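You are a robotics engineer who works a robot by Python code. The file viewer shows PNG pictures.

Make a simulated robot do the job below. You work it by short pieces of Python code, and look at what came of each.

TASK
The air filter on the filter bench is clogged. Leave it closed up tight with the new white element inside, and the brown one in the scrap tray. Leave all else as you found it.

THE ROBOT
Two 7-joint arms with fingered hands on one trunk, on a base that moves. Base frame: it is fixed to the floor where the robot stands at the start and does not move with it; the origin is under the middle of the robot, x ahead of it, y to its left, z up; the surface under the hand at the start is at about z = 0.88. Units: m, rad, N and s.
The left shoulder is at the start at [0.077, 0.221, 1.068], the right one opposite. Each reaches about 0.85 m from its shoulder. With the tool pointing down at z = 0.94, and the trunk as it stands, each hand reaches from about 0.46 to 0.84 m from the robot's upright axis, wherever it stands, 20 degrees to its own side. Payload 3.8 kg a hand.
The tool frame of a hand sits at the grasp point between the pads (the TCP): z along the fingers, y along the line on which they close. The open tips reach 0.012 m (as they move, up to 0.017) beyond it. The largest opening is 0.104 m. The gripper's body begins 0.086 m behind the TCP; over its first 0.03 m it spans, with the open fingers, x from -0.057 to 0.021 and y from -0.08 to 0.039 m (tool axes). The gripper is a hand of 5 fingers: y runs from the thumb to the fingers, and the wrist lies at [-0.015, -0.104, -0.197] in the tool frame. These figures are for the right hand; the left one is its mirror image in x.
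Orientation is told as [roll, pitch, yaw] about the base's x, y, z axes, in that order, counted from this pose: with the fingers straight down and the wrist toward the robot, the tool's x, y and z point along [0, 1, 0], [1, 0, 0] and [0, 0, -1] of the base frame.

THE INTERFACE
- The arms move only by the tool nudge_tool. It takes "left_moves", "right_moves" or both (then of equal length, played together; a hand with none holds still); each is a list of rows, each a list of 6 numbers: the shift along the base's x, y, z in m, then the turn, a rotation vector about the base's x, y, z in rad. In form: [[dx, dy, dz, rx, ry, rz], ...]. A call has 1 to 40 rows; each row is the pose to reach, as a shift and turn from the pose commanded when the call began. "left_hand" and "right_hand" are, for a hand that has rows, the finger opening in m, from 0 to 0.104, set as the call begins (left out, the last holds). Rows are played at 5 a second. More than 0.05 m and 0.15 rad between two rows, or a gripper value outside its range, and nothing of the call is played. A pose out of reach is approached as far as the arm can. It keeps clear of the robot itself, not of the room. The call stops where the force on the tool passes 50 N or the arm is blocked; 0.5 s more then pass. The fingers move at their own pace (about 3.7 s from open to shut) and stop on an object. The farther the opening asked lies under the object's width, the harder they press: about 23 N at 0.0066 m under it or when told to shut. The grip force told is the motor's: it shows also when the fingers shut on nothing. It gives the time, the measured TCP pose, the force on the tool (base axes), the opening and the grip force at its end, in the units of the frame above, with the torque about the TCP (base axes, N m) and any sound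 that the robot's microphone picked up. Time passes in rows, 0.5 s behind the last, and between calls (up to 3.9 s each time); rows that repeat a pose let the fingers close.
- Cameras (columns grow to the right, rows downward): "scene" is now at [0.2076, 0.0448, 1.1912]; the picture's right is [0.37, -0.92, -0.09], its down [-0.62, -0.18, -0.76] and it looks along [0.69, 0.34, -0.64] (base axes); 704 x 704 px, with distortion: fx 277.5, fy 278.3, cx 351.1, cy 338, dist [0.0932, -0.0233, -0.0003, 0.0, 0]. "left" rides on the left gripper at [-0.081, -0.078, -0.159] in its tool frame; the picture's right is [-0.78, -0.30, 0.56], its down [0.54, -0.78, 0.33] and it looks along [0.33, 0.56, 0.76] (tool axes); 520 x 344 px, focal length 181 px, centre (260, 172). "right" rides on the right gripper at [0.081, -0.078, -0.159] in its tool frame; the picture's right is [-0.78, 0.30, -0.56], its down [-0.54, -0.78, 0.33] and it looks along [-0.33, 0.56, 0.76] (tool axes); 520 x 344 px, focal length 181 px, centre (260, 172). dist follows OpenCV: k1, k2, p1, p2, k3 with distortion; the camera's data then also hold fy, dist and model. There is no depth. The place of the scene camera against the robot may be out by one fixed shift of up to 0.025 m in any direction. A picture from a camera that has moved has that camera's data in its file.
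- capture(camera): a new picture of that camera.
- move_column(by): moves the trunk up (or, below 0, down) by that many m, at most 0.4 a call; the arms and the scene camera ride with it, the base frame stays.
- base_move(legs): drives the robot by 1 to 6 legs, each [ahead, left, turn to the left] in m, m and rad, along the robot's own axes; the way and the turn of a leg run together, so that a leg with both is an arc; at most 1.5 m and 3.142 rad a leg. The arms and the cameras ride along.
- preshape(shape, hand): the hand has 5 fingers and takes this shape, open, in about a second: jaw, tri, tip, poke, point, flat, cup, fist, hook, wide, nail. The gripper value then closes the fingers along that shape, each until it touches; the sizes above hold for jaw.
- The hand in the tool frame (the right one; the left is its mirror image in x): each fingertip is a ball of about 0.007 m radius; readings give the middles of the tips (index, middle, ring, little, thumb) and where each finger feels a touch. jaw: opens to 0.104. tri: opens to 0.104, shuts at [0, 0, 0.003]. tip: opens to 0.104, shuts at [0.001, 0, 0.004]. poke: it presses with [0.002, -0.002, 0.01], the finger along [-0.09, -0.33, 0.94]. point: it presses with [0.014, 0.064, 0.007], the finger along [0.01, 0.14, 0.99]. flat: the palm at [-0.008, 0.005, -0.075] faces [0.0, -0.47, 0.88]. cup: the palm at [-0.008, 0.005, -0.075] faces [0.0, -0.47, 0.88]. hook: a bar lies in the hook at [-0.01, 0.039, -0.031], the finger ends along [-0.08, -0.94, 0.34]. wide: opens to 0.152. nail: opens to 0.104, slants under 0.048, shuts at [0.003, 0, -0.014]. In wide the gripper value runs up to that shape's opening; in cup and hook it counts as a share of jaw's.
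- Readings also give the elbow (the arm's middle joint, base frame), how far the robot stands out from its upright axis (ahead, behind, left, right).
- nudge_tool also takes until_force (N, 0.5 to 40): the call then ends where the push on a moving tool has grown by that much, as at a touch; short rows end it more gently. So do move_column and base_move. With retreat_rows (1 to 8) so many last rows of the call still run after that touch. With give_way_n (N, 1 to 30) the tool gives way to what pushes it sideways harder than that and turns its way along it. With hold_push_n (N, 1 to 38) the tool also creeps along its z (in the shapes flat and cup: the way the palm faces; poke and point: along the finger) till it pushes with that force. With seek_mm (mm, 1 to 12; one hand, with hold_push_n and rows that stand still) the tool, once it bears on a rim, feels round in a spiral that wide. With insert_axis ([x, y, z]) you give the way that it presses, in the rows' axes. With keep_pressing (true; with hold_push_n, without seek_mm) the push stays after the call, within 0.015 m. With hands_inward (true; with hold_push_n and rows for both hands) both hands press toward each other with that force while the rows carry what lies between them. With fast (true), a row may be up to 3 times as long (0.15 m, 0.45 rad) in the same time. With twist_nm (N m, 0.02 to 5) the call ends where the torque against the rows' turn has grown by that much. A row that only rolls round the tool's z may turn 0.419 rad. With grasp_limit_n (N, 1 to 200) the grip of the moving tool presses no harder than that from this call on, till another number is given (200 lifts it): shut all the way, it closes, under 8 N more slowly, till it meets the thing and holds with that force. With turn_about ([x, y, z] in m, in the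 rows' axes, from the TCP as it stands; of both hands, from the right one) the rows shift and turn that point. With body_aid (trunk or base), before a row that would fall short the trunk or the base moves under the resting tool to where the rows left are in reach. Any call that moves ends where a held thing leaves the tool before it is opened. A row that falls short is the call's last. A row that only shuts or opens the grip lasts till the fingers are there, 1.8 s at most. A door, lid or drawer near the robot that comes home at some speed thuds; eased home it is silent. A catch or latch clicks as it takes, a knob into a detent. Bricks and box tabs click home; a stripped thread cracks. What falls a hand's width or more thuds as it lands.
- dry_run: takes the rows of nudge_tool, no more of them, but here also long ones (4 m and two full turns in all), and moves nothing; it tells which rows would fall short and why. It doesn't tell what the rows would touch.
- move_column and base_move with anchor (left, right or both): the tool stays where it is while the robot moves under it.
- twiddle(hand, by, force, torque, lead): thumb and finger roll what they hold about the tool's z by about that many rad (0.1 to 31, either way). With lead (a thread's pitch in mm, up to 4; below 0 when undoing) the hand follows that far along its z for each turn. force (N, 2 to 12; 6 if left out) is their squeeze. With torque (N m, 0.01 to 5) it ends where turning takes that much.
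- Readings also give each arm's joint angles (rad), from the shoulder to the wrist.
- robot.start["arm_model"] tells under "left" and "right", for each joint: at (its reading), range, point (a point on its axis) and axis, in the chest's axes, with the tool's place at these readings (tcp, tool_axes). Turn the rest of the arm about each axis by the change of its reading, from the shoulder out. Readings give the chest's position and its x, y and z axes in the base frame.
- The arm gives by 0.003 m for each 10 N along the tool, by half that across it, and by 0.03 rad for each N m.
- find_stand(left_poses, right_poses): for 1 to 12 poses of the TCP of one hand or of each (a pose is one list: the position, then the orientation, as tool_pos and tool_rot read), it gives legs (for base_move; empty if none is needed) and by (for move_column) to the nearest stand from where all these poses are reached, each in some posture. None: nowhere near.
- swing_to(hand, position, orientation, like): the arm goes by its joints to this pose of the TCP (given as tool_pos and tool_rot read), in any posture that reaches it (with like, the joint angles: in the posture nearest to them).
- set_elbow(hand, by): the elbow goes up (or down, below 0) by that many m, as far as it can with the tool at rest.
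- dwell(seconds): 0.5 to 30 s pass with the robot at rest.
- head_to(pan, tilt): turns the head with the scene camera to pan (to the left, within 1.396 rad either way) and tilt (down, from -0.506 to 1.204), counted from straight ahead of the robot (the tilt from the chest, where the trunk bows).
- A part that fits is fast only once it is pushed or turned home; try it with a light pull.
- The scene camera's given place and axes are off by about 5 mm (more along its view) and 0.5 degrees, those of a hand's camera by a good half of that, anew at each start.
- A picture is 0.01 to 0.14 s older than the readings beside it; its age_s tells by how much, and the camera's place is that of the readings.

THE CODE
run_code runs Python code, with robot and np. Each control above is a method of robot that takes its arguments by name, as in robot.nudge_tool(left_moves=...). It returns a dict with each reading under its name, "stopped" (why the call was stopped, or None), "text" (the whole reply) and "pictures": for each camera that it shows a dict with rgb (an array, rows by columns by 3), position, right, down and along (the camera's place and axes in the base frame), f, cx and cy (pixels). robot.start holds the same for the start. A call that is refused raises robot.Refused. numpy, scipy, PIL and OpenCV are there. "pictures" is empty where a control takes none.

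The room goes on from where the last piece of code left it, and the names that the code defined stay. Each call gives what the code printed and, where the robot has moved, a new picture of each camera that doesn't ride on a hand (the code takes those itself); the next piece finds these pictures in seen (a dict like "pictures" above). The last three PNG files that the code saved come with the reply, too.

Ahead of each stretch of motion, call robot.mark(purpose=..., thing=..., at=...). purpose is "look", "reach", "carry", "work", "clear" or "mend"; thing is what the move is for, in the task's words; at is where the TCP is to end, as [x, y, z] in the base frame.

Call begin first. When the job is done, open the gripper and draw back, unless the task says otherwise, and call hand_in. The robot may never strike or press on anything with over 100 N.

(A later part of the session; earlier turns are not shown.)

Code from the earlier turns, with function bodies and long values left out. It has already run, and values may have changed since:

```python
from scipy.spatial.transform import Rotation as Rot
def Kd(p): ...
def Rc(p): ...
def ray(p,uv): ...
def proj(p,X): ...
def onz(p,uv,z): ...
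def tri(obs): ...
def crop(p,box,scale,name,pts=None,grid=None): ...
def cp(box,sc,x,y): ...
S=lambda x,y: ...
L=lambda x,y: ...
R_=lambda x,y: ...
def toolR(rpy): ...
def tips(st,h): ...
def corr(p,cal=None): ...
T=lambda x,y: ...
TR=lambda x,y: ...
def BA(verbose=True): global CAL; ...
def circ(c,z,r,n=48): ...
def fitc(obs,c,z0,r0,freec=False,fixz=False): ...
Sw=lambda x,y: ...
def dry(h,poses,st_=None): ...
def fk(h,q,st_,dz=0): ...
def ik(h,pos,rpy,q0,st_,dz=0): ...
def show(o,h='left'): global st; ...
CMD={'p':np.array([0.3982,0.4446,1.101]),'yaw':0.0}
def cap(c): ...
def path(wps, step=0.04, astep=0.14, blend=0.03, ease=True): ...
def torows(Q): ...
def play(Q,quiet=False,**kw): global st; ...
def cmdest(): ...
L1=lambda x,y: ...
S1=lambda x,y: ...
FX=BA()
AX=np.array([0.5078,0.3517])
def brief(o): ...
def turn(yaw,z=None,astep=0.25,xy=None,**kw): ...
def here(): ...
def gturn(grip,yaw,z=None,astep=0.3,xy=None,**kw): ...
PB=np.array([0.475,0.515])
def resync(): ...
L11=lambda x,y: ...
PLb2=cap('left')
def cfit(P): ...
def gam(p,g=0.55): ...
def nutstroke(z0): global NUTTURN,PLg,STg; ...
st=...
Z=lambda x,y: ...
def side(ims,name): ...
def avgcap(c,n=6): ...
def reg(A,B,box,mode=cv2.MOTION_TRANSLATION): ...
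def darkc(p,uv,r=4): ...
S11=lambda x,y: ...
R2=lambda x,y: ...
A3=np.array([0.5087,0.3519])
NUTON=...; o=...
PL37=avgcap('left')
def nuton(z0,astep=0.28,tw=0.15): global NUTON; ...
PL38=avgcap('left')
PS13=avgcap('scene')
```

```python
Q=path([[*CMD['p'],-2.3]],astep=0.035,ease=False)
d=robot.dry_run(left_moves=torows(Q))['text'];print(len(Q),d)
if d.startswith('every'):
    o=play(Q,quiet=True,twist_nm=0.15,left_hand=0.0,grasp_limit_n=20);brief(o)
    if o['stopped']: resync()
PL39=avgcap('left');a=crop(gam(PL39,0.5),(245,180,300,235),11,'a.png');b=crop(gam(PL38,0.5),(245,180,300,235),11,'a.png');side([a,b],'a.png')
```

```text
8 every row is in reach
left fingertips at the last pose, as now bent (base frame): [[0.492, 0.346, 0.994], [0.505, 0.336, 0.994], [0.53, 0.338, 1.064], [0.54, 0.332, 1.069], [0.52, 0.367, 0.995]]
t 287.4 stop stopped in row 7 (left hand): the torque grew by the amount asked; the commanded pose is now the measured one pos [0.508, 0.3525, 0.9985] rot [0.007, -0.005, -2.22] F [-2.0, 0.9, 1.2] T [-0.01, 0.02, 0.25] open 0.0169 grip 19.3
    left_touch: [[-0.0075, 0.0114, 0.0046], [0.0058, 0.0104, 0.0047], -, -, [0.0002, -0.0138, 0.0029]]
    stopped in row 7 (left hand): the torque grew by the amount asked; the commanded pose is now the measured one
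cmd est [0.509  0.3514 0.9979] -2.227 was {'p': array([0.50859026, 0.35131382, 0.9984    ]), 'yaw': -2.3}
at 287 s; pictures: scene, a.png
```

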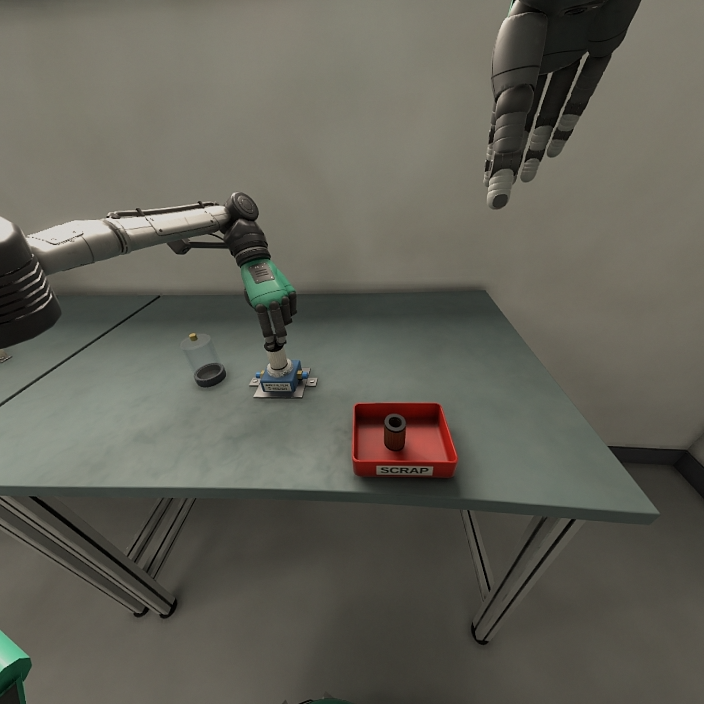

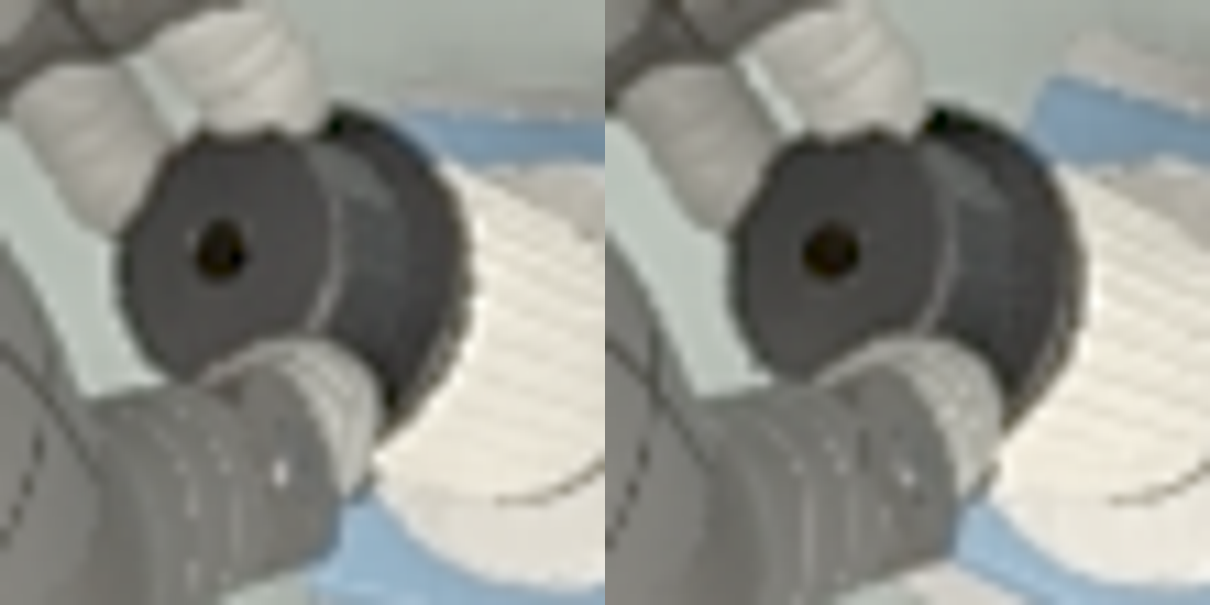

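```python
robot.mark(purpose='clear',thing='nut that holds the element',at=[*A3,1.04])
o=play([here()],quiet=True,left_hand=0.045);brief(o)
robot.mark(purpose='reach',thing='air filter bowl',at=[*PB,0.966])
Q=path([[*A3,1.045,-1.7],[0.49,0.44,1.065,-0.5],[*PB,1.055,0.3],[*PB,1.028,0.4]],step=0.018,astep=0.13,blend=0.02)
d=robot.dry_run(left_moves=torows(Q))['text'];print(len(Q),d)
if d.startswith('every'):
    o=play(Q,quiet=True,left_hand=0.078);brief(o)
PL40=avgcap('left');ST40=st;crop(gam(PL40,0.7),(200,60,520,300),4,'a.png',pts=proj(corr(PL40),[[*PB,0.9965],FX['nut top']]))
PS14=avgcap('scene');crop(gam(PS14),(245,315,315,405),12,'c.png')
```

```text
t 289.1 stop None pos [0.5096, 0.3513, 0.9976] rot [0.007, -0.004, -2.229] F [-0.5, -0.22, 0.2] T [0.0, -0.02, 0.04] open 0.0441 grip 0.0
22 every row is in reach
left fingertips at the last pose, as now bent (base frame): [[0.506, 0.519, 1.024], [0.499, 0.535, 1.024], [0.459, 0.535, 1.084], [0.454, 0.545, 1.092], [0.446, 0.503, 1.025]]
t 294.0 stop None pos [0.4756, 0.5144, 1.0291] rot [0.004, -0.008, 0.399] F [0.0, -0.1, 0.4] T [0.01, 0.0, -0.05] open 0.0795 grip 0.0
at 294 s; pictures: scene, a.png, c.png
```

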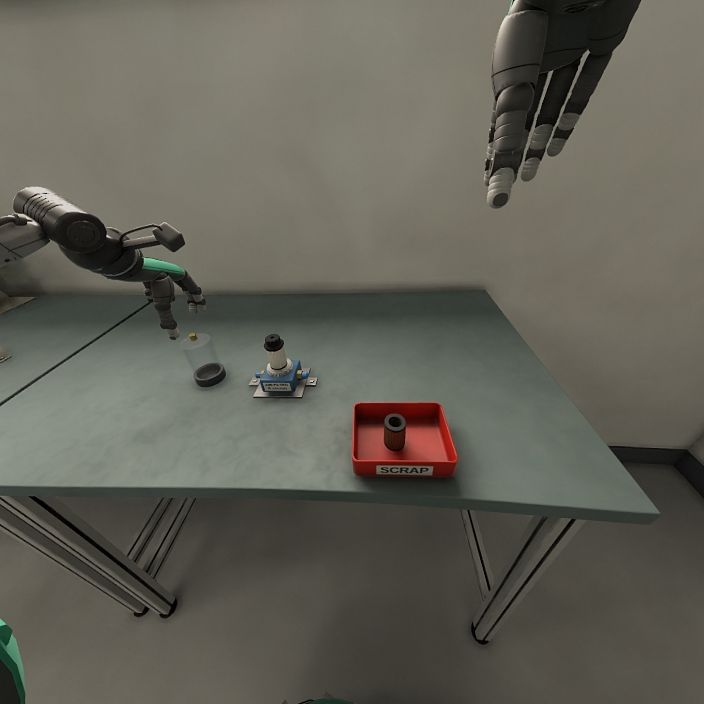

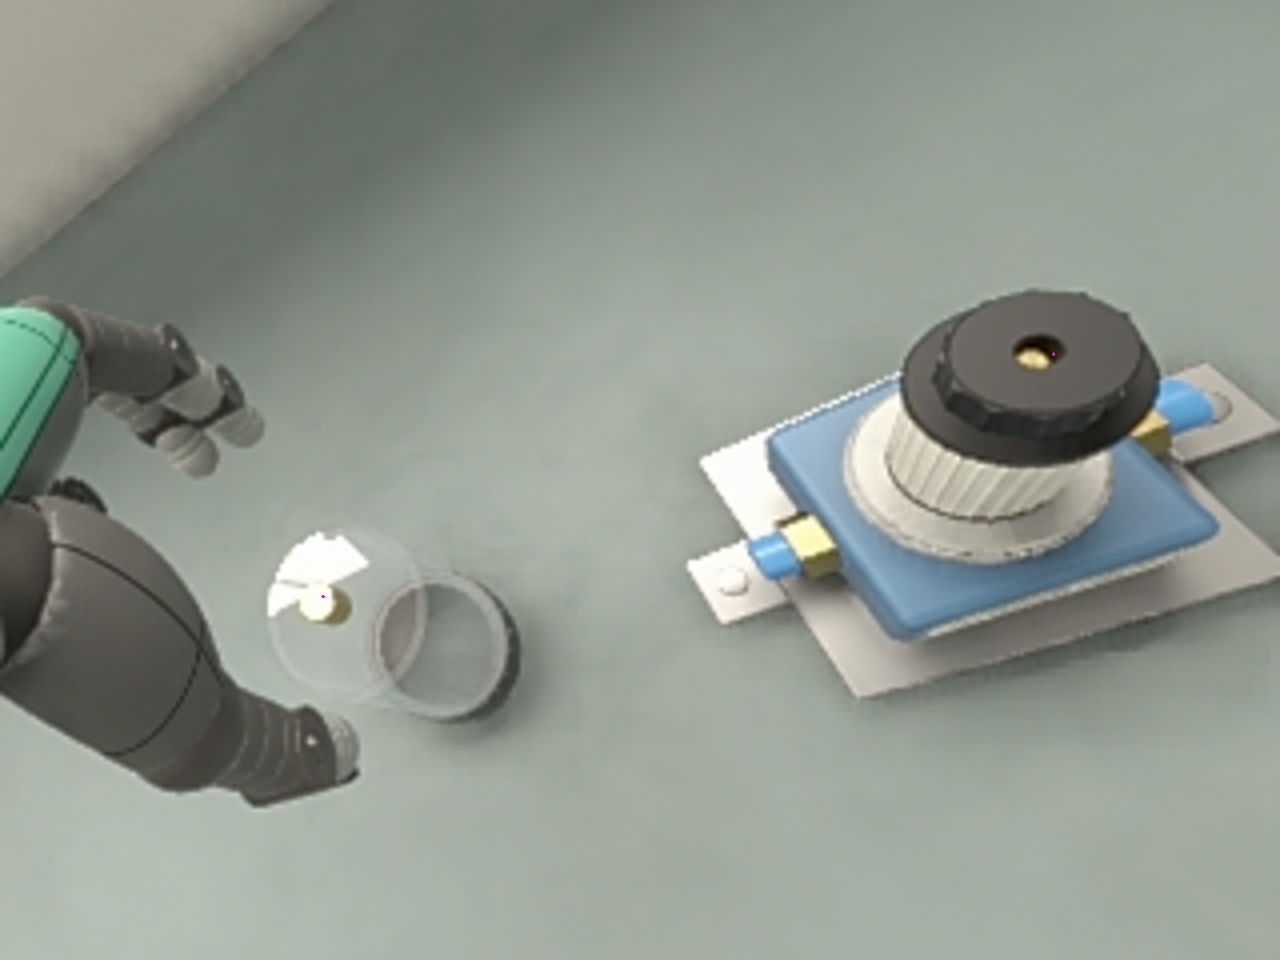

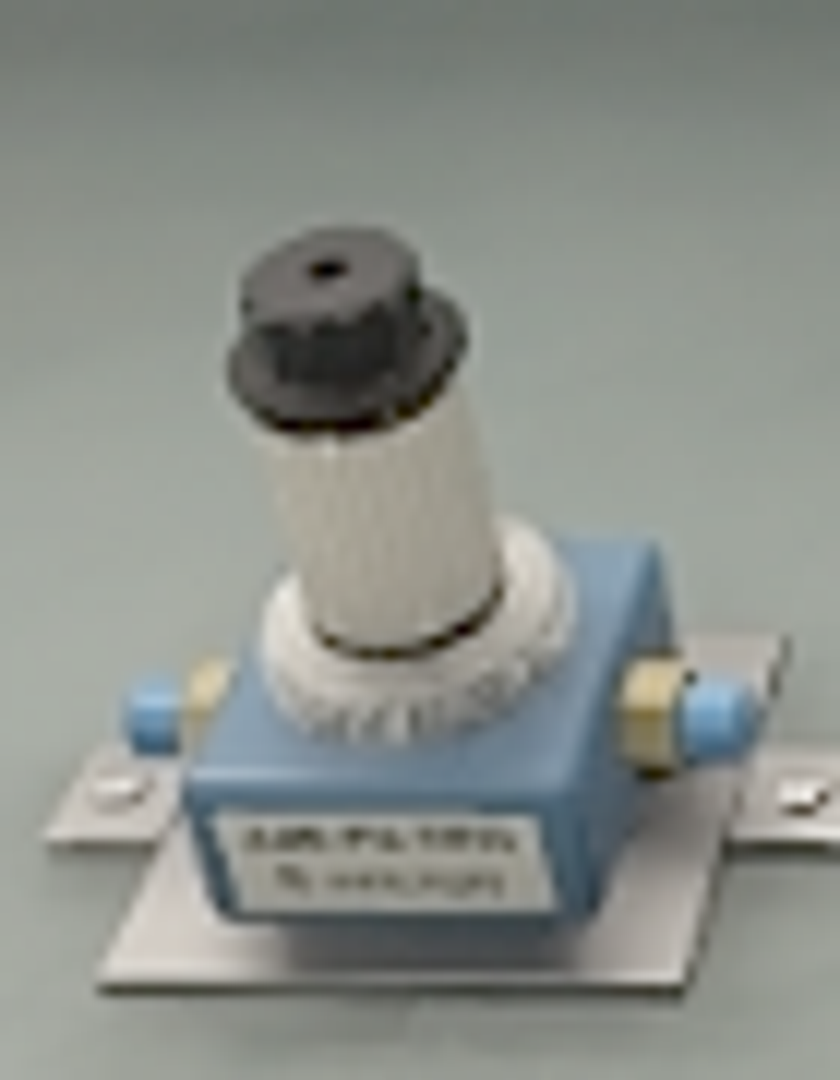

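```python
TILT=None
def torows(Q):
    Q=np.array(Q,float);out=[]
    for i,q in enumerate(Q):
        dy=float(q[3]-CMD['yaw'])
        if TILT is None: rv=[0.,0.,dy]
        else: rv=(Rot.from_rotvec([0,0,dy])*Rot.from_rotvec(np.r_[TILT,0]*min(1,(i+1)/max(1,0.6*len(Q))))).as_rotvec().tolist()
        out.append([*(q[:3]-CMD['p']).tolist(),*rv])
    return out
bt=onz(corr(PL40),cp((200,60),4,318,602),0.9965);print(bt)
print(fitc([(PL40,[cp((200,60),4,*q) for q in [(505,603),(521,650),(505,697),(460,722)]])],PB,0.8825,0.029,freec=True,fixz=True))
PB2=np.array([0.4738,0.5152])
TILT=np.array([-0.004,0.006])
o=play(path([[*PB2,1.015,0.4],[*PB2,0.9655,0.4]],step=0.005,blend=0.004),quiet=True,until_force=2.5,left_hand=0.07);brief(o)
TILT=None
if o['stopped']: resync()
PL41=cap('left')
a=crop(gam(PL41,0.7),(230,155,330,255),6,'a.png');b=crop(gam(PLb2,0.7),(230,155,330,255),6,'a.png');side([a,b],'a.png')
```

```text
[0.47356798 0.51671326 0.9965    ]
(array([0.8825, 0.0304, 0.4748, 0.5177]), array([-0.,  0., -0.,  0.]))
t 297.1 stop None pos [0.474, 0.5142, 0.9668] rot [0.007, 0.003, 0.396] F [-0.5, 1.0, 0.2] T [-0.03, 0.0, -0.02] open 0.0712 grip 0.0
at 297 s; pictures: scene, a.png
```

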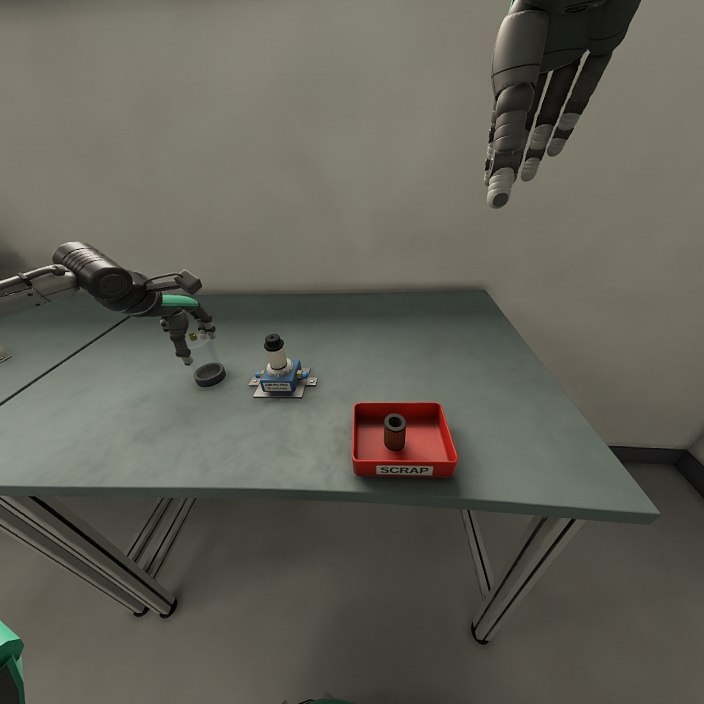

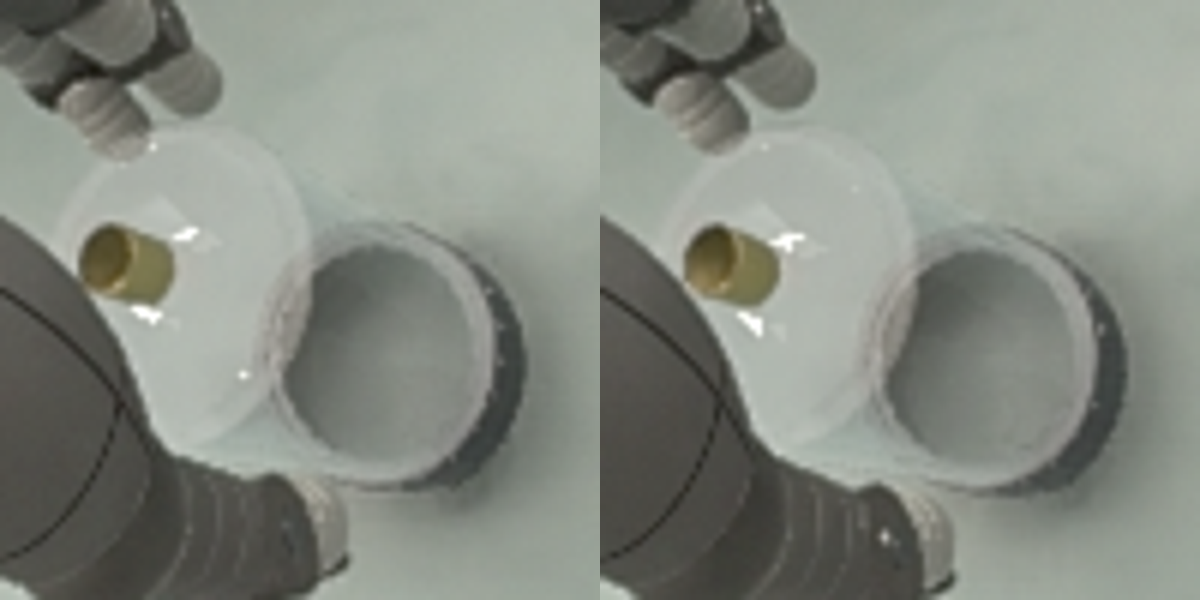

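```python
o=play([here()],quiet=True,left_hand=0.0,grasp_limit_n=200);brief(o)
PL42=cap('left')
A4=np.array([0.5086,0.3522])
robot.mark(purpose='carry',thing='air filter bowl',at=[*A4,1.011])
Q=path([[*PB2,1.05,0.4],[*(A4+(PB2-A4)*0.55),1.118,0.55],[*A4,1.12,0.8],[*A4,1.097,0.8]],step=0.016,astep=0.1,blend=0.02)
d=robot.dry_run(left_moves=torows(Q))['text'];print(len(Q),d)
if d.startswith('every') and o['left_grasp_force']>8:
    o=play(Q,quiet=True);brief(o);print(o['left_joint angles'])
PL43=avgcap('left');ST43=st
a=crop(gam(PL43,0.7),(230,160,375,270),7,'a.png')
PS15=avgcap('scene');crop(gam(PS15),(230,270,320,405),8,'c.png')
PR4=avgcap('right');crop(gam(PR4,0.8),(0,80,100,190),8,'b.png')
```

```text
t 299.2 stop None pos [0.474, 0.5143, 0.9668] rot [0.007, 0.003, 0.396] F [0.06, -0.13, 0.25] T [-0.01, -0.03, -0.02] open 0.042 grip 23.6
    left_touch: [[-0.0075, 0.0234, 0.0042], [0.0074, 0.0246, 0.0039], -, -, [0.0006, -0.0294, 0.003]]
20 every row is in reach
left fingertips at the last pose, as now bent (base frame): [[0.534, 0.366, 1.093], [0.522, 0.379, 1.093], [0.486, 0.365, 1.158], [0.478, 0.372, 1.164], [0.485, 0.328, 1.094]]
t 303.6 stop None pos [0.5093, 0.3529, 1.0969] rot [0.004, 0.006, 0.798] F [1.0, 0.1, -0.5] T [0.01, -0.01, -0.01] open 0.0414 grip 23.4
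    left_touch: [[-0.0085, 0.0238, 0.004], [0.0095, 0.0237, 0.004], -, -, [0.0011, -0.0293, 0.0025]]
[2.178, 1.183, -1.749, 1.906, 1.185, -1.707, 1.415]
at 304 s; pictures: scene, a.png, c.png, b.png
```

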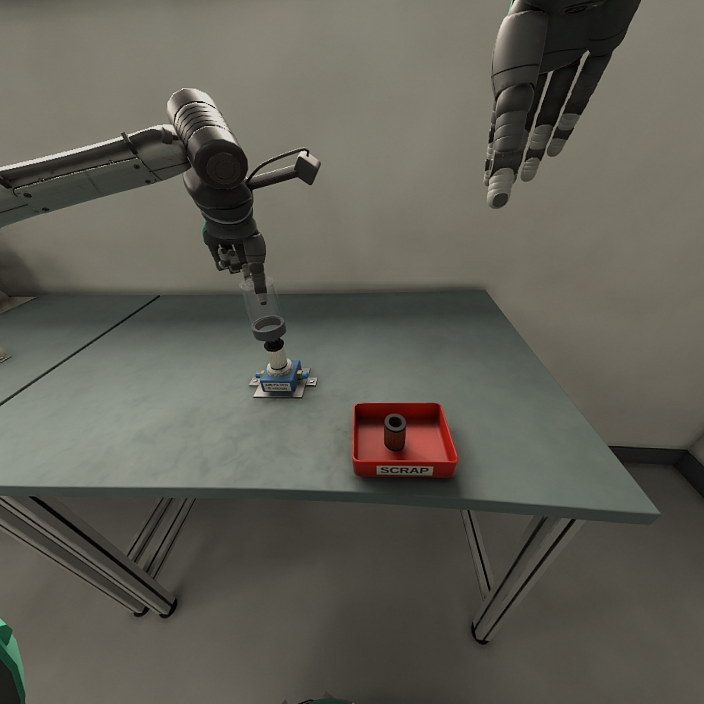

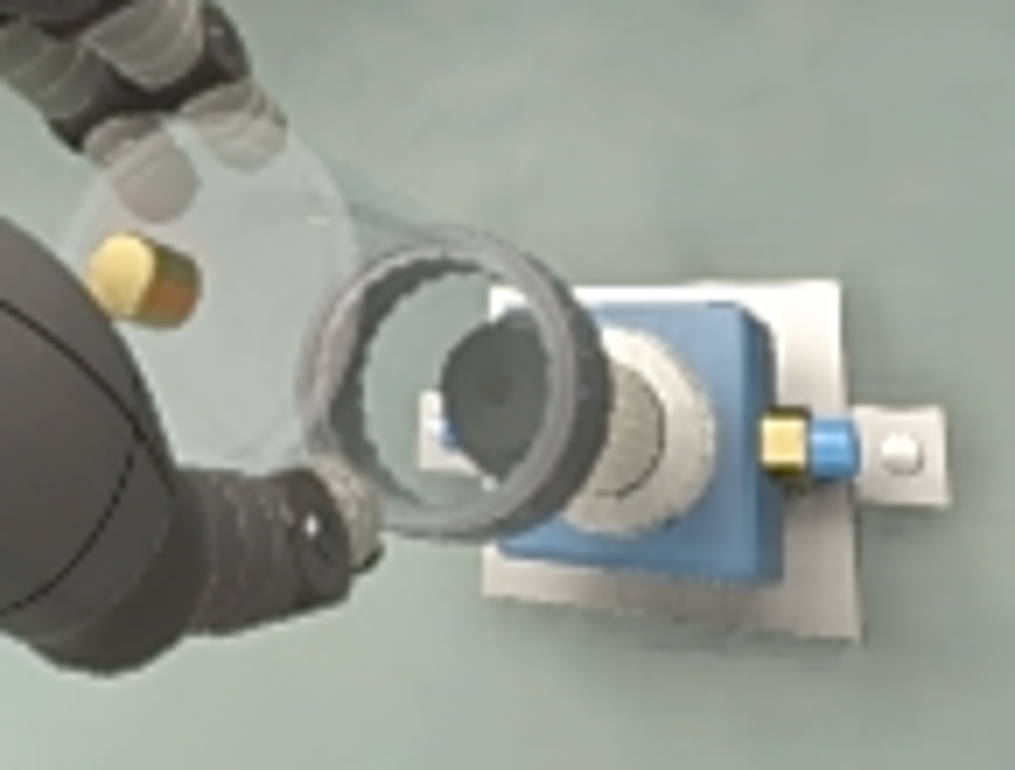

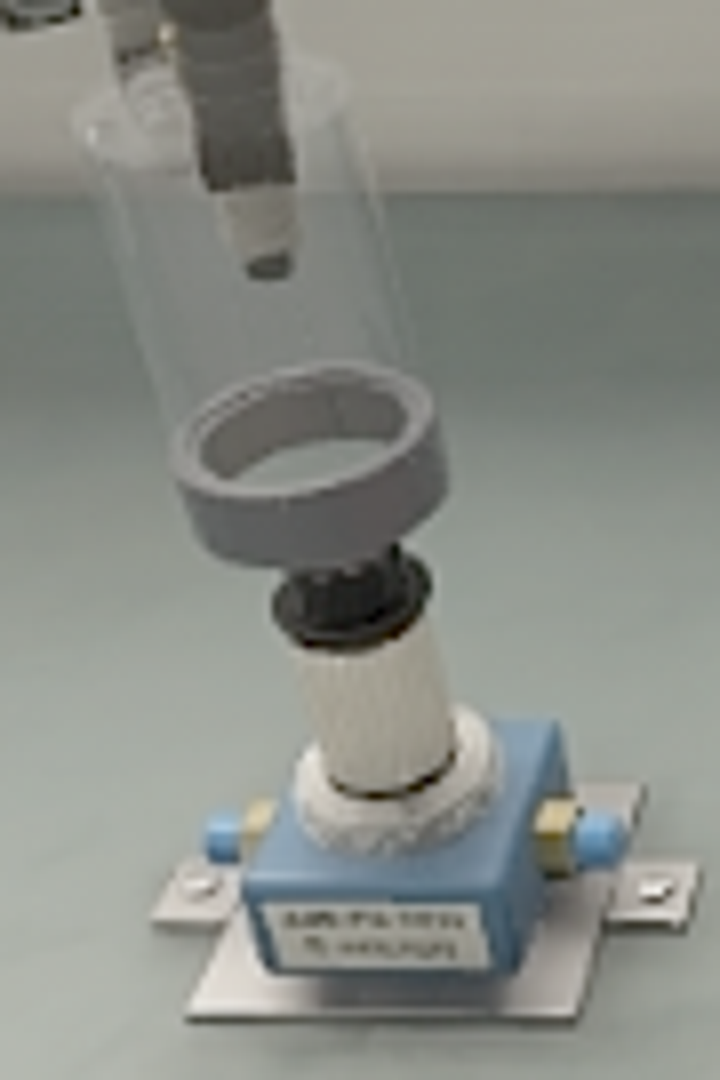

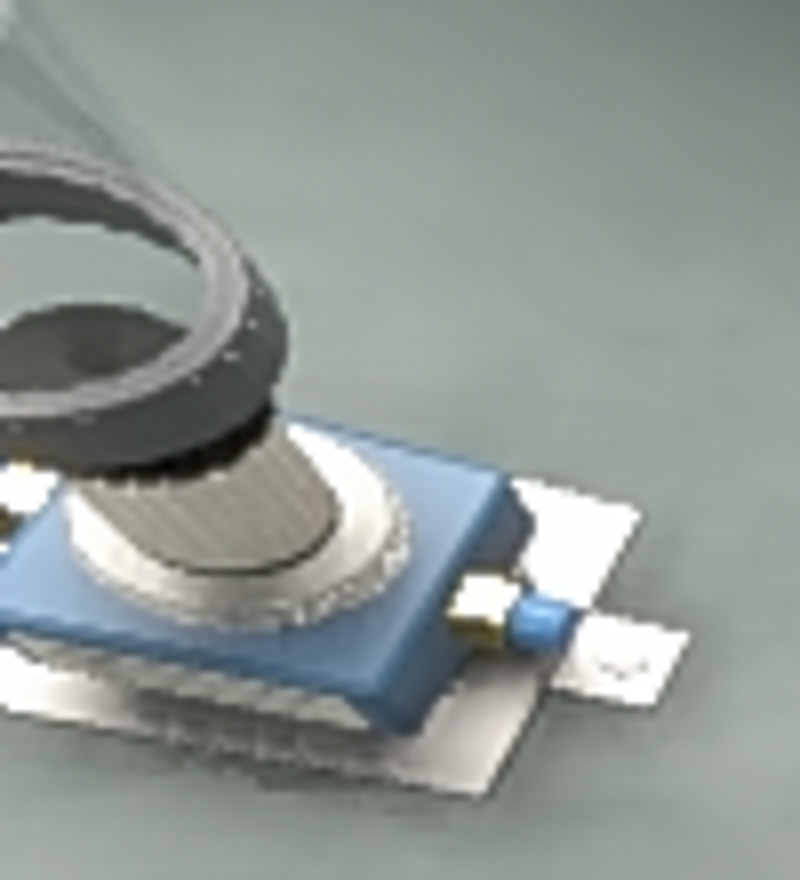

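```python
Y=lambda x,y:cp((230,160),7,x,y)
zb=1.0969-0.0843
print('collar bottom',fitc([(PL43,[Y(*q) for q in [(590,315),(613,385),(595,462),(545,517),(490,538)]])],AX,zb,0.029,freec=True,fixz=True))
print('collar top',fitc([(PL43,[Y(*q) for q in [(297,390),(330,295),(440,225),(540,268),(580,370),(545,470),(440,533)]])],AX,zb+0.018,0.029,freec=True,fixz=True))
print('brass',onz(corr(PL43),Y(121,275),zb+0.114),'nut',onz(corr(PL43),Y(497,390),1.0007))
print('boss',fitc([(PL43,[Y(*q) for q in [(620,327),(680,352),(712,430),(690,497),(620,533),(570,520)]])],AX,0.9325,0.0245,freec=True,fixz=True))
S15=lambda x,y:cp((230,270),8,x,y)
print('scene collar top',fitc([(PS15,[S15(*q) for q in [(172,465),(220,405),(340,366),(410,375),(436,405),(390,455),(240,497)]])],AX,zb+0.018,0.029,freec=True,fixz=True))
print('scene nut',onz(corr(PS14),cp((245,315),12,327,268),1.0007))
print('right collar top',fitc([(PR4,[R2(*q) for q in [(10,147),(120,168),(215,232),(248,295),(210,360),(110,408),(10,420)]])],AX,zb+0.018,0.029,freec=True,fixz=True),onz(corr(PR4),R2(95,357),1.0007))
```

```text
collar bottom (array([1.0126, 0.0287, 0.5076, 0.3524]), array([-0.1,  0.2, -0. , -0.1,  0.1]))
collar top (array([1.0306, 0.029 , 0.5078, 0.353 ]), array([ 0.5, -0.6,  0.1,  0.2,  0.2, -0.5,  0.2]))
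brass [0.50641616 0.35339398 1.1266    ] nut [0.50904624 0.35196879 1.0007    ]
boss (array([0.9325, 0.0252, 0.5101, 0.3506]), array([-0.2,  0.3, -0.1, -0.1,  0.1, -0. ]))
scene collar top (array([1.0306, 0.029 , 0.5086, 0.3538]), array([ 0.5, -0.9, -0.1,  0.3,  0.4, -1. ,  0.1]))
scene nut [0.50759581 0.35149515 1.0007    ]
right collar top (array([1.0306, 0.0283, 0.506 , 0.3526]), array([-0.2,  0.3, -0.3,  0.3, -0.2, -0. ,  0.1])) [0.50850785 0.35284993 1.0007    ]
at 304 s; pictures: none, as the robot has not moved
```

```python
A5=np.array([0.5097,0.3519])
zs=list(np.arange(1.092,1.024,-0.005))+list(np.arange(1.023,1.0065,-0.0015))
Q=np.array([[*A5,z,0.8] for z in zs])
o=play(Q,quiet=True,until_force=3.0);brief(o)
resync()
PL44=avgcap('left');ST44=st
a=crop(gam(PL44,0.7),(235,165,365,280),8,'a.png')
PS16=avgcap('scene');crop(gam(PS16),(235,300,325,405),10,'c.png')
PR5=avgcap('right');crop(gam(PR5,0.8),(0,80,100,190),8,'b.png')
```

```text
t 309.1 stop stopped in row 25 (left hand): the force on the tool changed by as much as was asked; the commanded pose now lies on the row's line, as far along as the tool got pos [0.5107, 0.3521, 1.0105] rot [0.005, 0.005, 0.796] F [1.5, 0.8, -1.2] T [0.05, -0.03, -0.01] open 0.041 grip 23.1
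    left_touch: [[-0.0078, 0.0239, 0.0046], [0.0089, 0.025, 0.0037], -, -, [0.0007, -0.0291, 0.0027]]
    stopped in row 25 (left hand): the force on the tool changed by as much as was asked; the commanded pose now lies on the row's line, as far along as the tool got
cmd est [0.51   0.3521 1.0104] 0.804 was {'p': array([0.5097, 0.3519, 1.008 ]), 'yaw': 0.8}
at 309 s; pictures: scene, a.png, c.png, b.png
```

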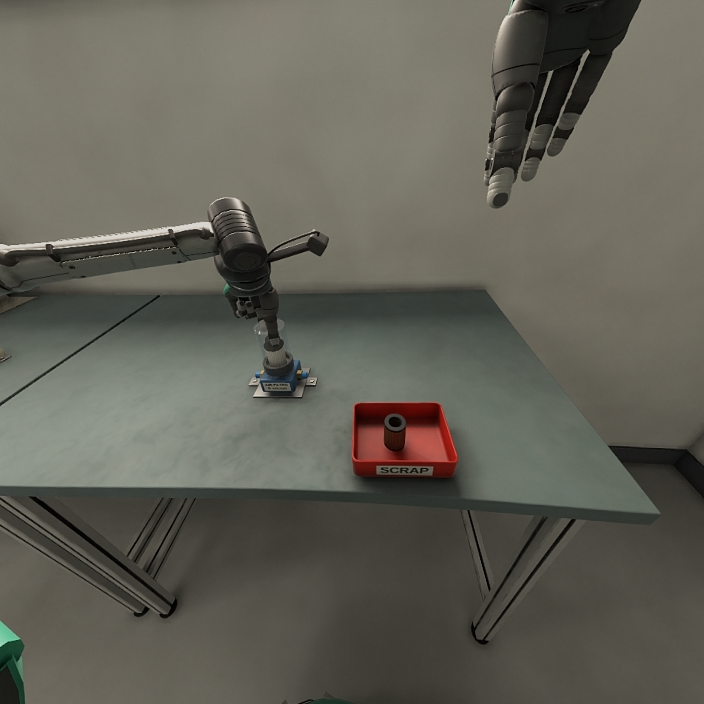

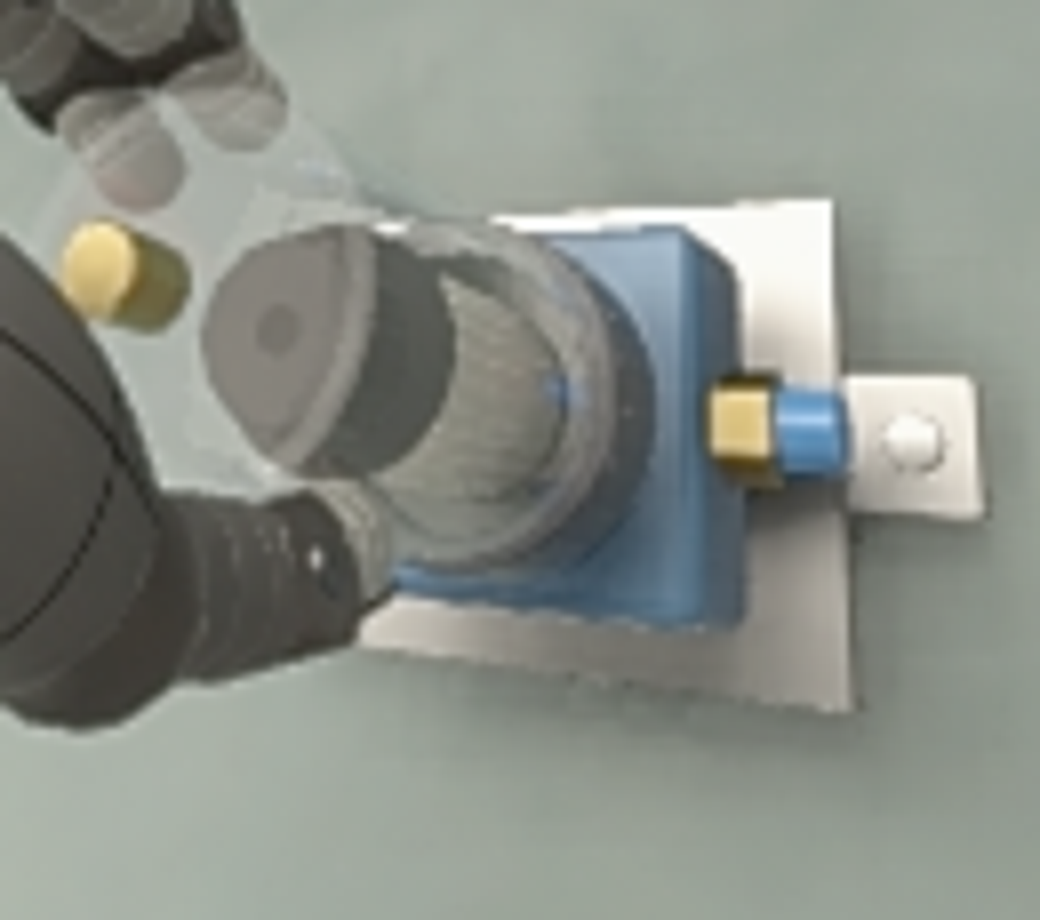

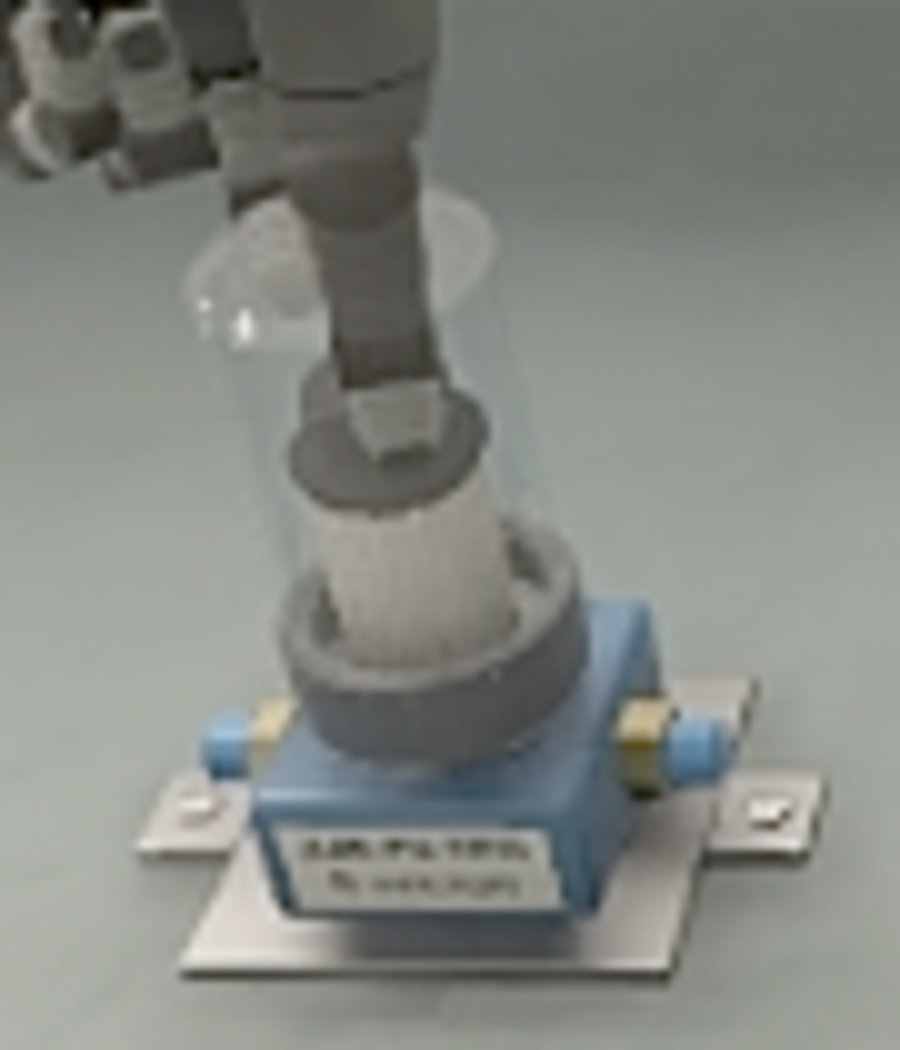

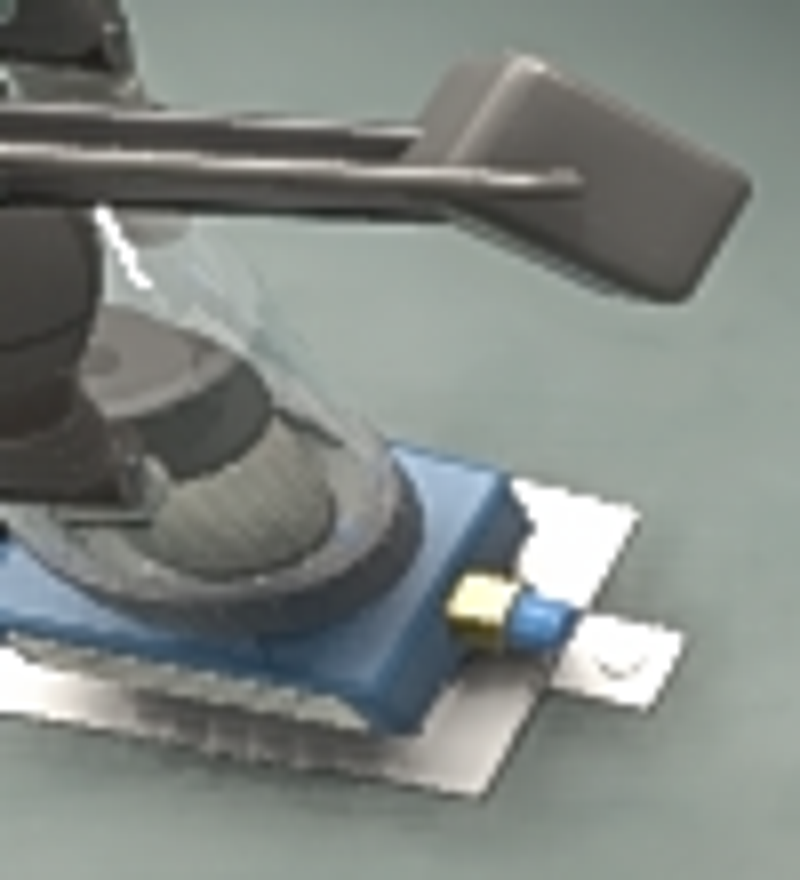

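```python
robot.mark(purpose='work',thing='air filter bowl',at=[0.5087,0.3518,1.005])
A6=np.array([0.5087,0.3517])
Q=path([[*A6,1.0088,0.3],[*A6,1.0078,-2.1]],astep=0.18,blend=0.0002)
for q in Q: q[:2]=A6+(toolR([0,0,q[3]])@np.array([-0.0004,0.0014,0]))[:2]
TILT=np.array([-0.003,-0.003])
o=play(Q,quiet=True,twist_nm=0.3);brief(o)
TILT=None
if o['stopped']: resync()
BOWLON=0.8-CMD['yaw']
PL45=avgcap('left');a=crop(gam(PL45,0.7),(235,165,365,280),8,'a.png')
PS16=avgcap('scene');crop(gam(PS16),(235,300,325,405),10,'c.png')
```

```text
t 313.0 stop None pos [0.5072, 0.3518, 1.0081] rot [0.004, 0.004, -2.097] F [-2.0, 0.4, 0.7] T [0.02, -0.05, 0.05] open 0.0422 grip 23.1
    left_touch: [[-0.0068, 0.0247, 0.004], [0.0078, 0.0239, 0.0032], -, -, [0.0005, -0.0301, 0.0025]]
at 313 s; pictures: scene, a.png, c.png
```

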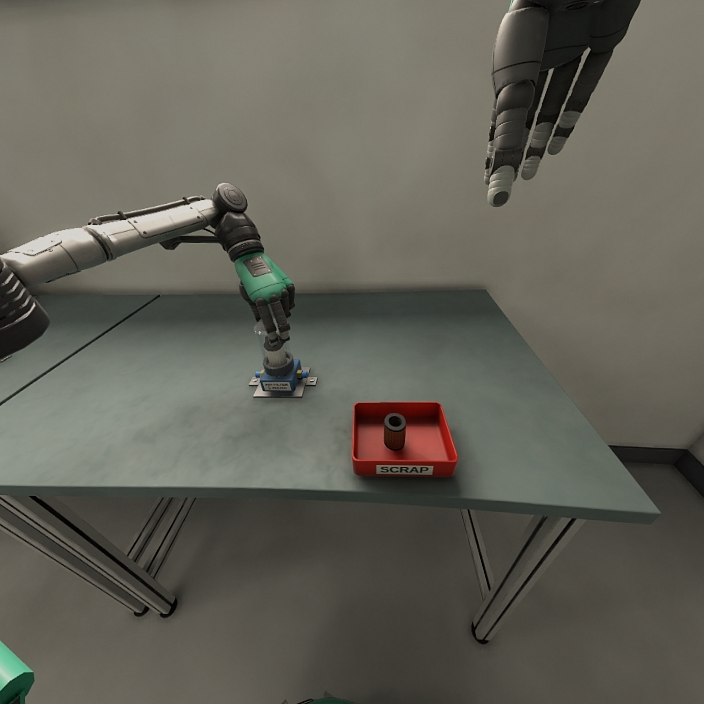

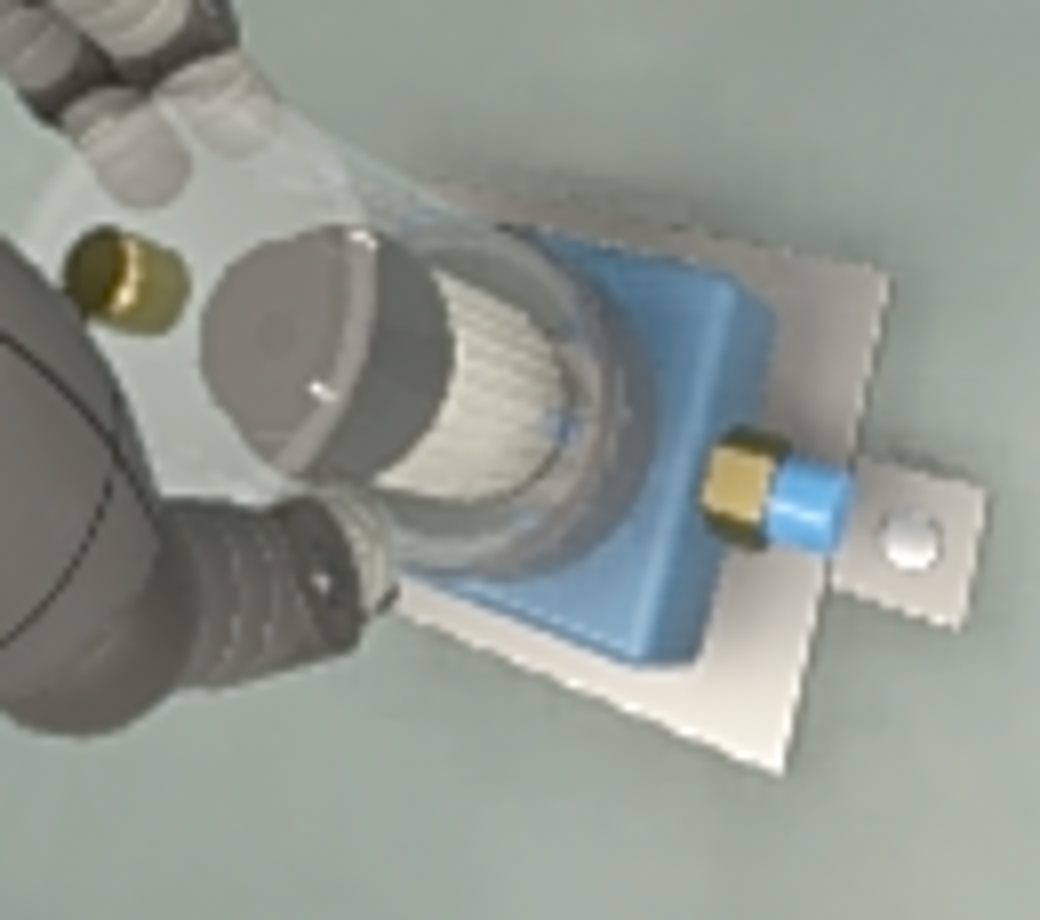

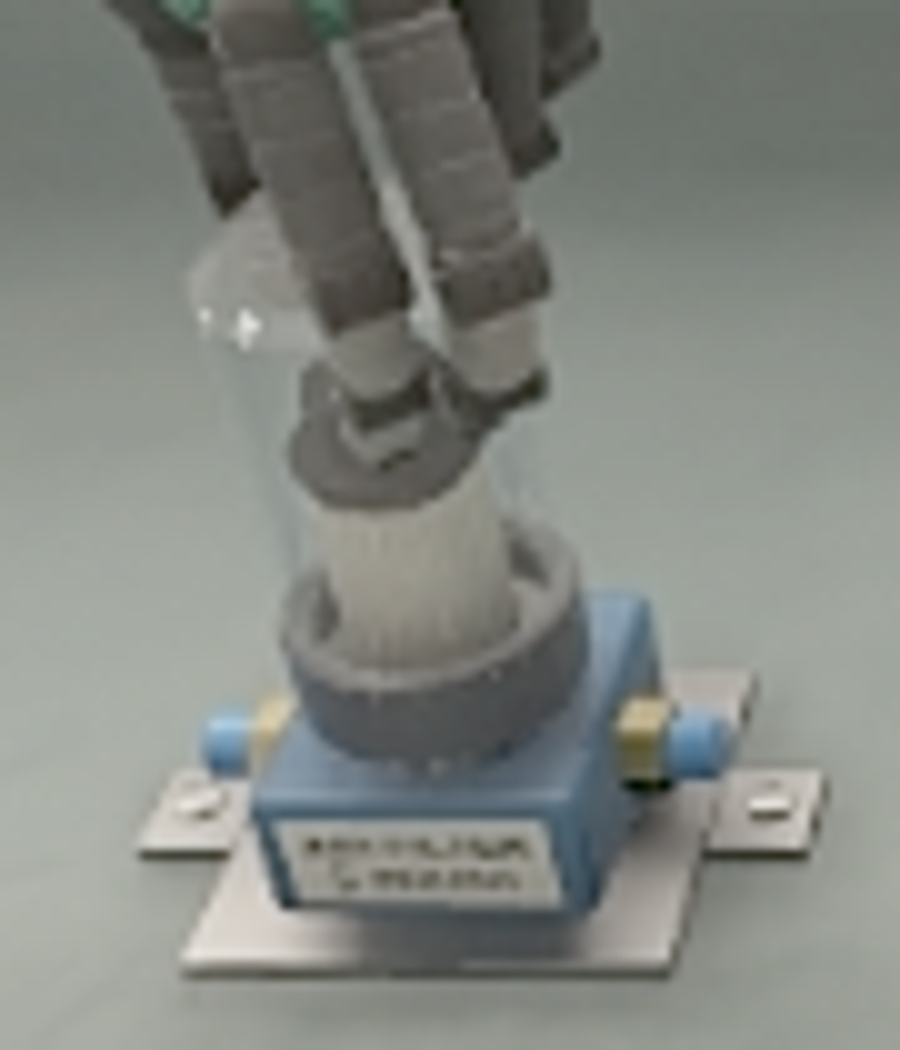

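```python
def bowlon(z0,astep=0.26,tw=0.3,y0=2.05):
    global BOWLON
    o=gturn(0.066,y0,z0,astep=0.33,xy=A3)
    if o['stopped']: return 'stop-open'
    o=play([here()],quiet=True,left_hand=0.0);brief(o)
    o=turn(-2.1,z0-0.0016*(y0+2.1)/4.15,astep=astep,twist_nm=tw)
    if o['stopped']: resync()
    BOWLON+=y0-CMD['yaw']
    return 'stopped' if o['stopped'] else ('torque' if o['left_ft_torque'][2]>0.18 else 'go')
for z0 in (1.0092,1.008,1.0067):
    res=bowlon(z0);print(res,BOWLON)
    if res!='go':break
PL46=avgcap('left');a=crop(gam(PL46,0.7),(235,165,365,280),8,'a.png')
PS17=avgcap('scene');crop(gam(PS17),(235,300,325,405),10,'c.png')
```

```text
rows 15 dt 4.4
t 317.4 stop None pos [0.509, 0.3518, 1.0088] rot [-0.002, 0.004, 2.048] F [-0.1, -0.2, -0.4] T [0.02, 0.02, -0.01] open 0.066 grip 0.0
t 318.9 stop None pos [0.5094, 0.3517, 1.0084] rot [-0.002, 0.004, 2.048] F [-0.1, 0.52, 0.06] T [-0.02, -0.05, 0.06] open 0.0455 grip 23.1
    left_touch: [[-0.0076, 0.0268, 0.0041], [0.0076, 0.0265, 0.0037], -, -, [0.0008, -0.0276, 0.0035]]
t 322.8 stop None pos [0.5087, 0.3511, 1.0065] rot [0.006, -0.001, -2.099] F [-0.2, -0.2, -0.1] T [0.04, -0.01, 0.08] open 0.0434 grip 22.6
    left_touch: [[-0.0081, 0.0254, 0.0041], [0.0088, 0.0261, 0.0043], -, -, [-0.0001, -0.0278, 0.0032]]
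go 7.050000000000001
rows 15 dt 4.4
t 327.2 stop None pos [0.5082, 0.3508, 1.0069] rot [-0.002, 0.003, 2.049] F [-0.4, 0.6, -0.2] T [0.02, 0.01, 0.02] open 0.0675 grip 0.0
t 328.7 stop None pos [0.5085, 0.3508, 1.006] rot [0.002, 0.0, 2.048] F [-0.22, 0.38, 0.0] T [-0.03, -0.01, -0.03] open 0.0449 grip 23.0
    left_touch: [[-0.0072, 0.0254, 0.0036], [0.0077, 0.0259, 0.0035], -, -, [0.0, -0.0273, 0.0031]]
t 332.6 stop None pos [0.5096, 0.3519, 1.006] rot [-0.001, 0.0, -2.103] F [1.3, -1.5, 0.0] T [0.0, -0.04, 0.01] open 0.0421 grip 22.8
    left_touch: [[-0.0076, 0.0258, 0.0037], [0.0068, 0.0255, 0.0036], -, -, [0.0006, -0.0276, 0.0025]]
go 11.200000000000001
rows 15 dt 4.3
t 336.9 stop None pos [0.5082, 0.3513, 1.0059] rot [0.0, 0.0, 2.047] F [-0.6, -0.1, -0.7] T [0.0, 0.0, 0.01] open 0.0666 grip 0.2
t 338.6 stop None pos [0.5082, 0.3516, 1.0056] rot [0.001, 0.004, 2.045] F [-0.34, 0.11, 0.21] T [-0.03, -0.07, -0.11] open 0.0444 grip 22.4
    left_touch: [[-0.0087, 0.0262, 0.0035], [0.0082, 0.0268, 0.0044], -, -, [-0.0002, -0.0284, 0.003]]
t 342.6 stop None pos [0.5088, 0.3524, 1.0055] rot [0.003, 0.002, -2.103] F [2.8, -1.1, -0.1] T [0.01, 0.0, 0.02] open 0.0427 grip 23.1
    left_touch: [[-0.0077, 0.0257, 0.0044], [0.0069, 0.0253, 0.0041], -, -, [0.0011, -0.0282, 0.0031]]
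go 15.350000000000001
at 343 s; pictures: scene, a.png, c.png
```

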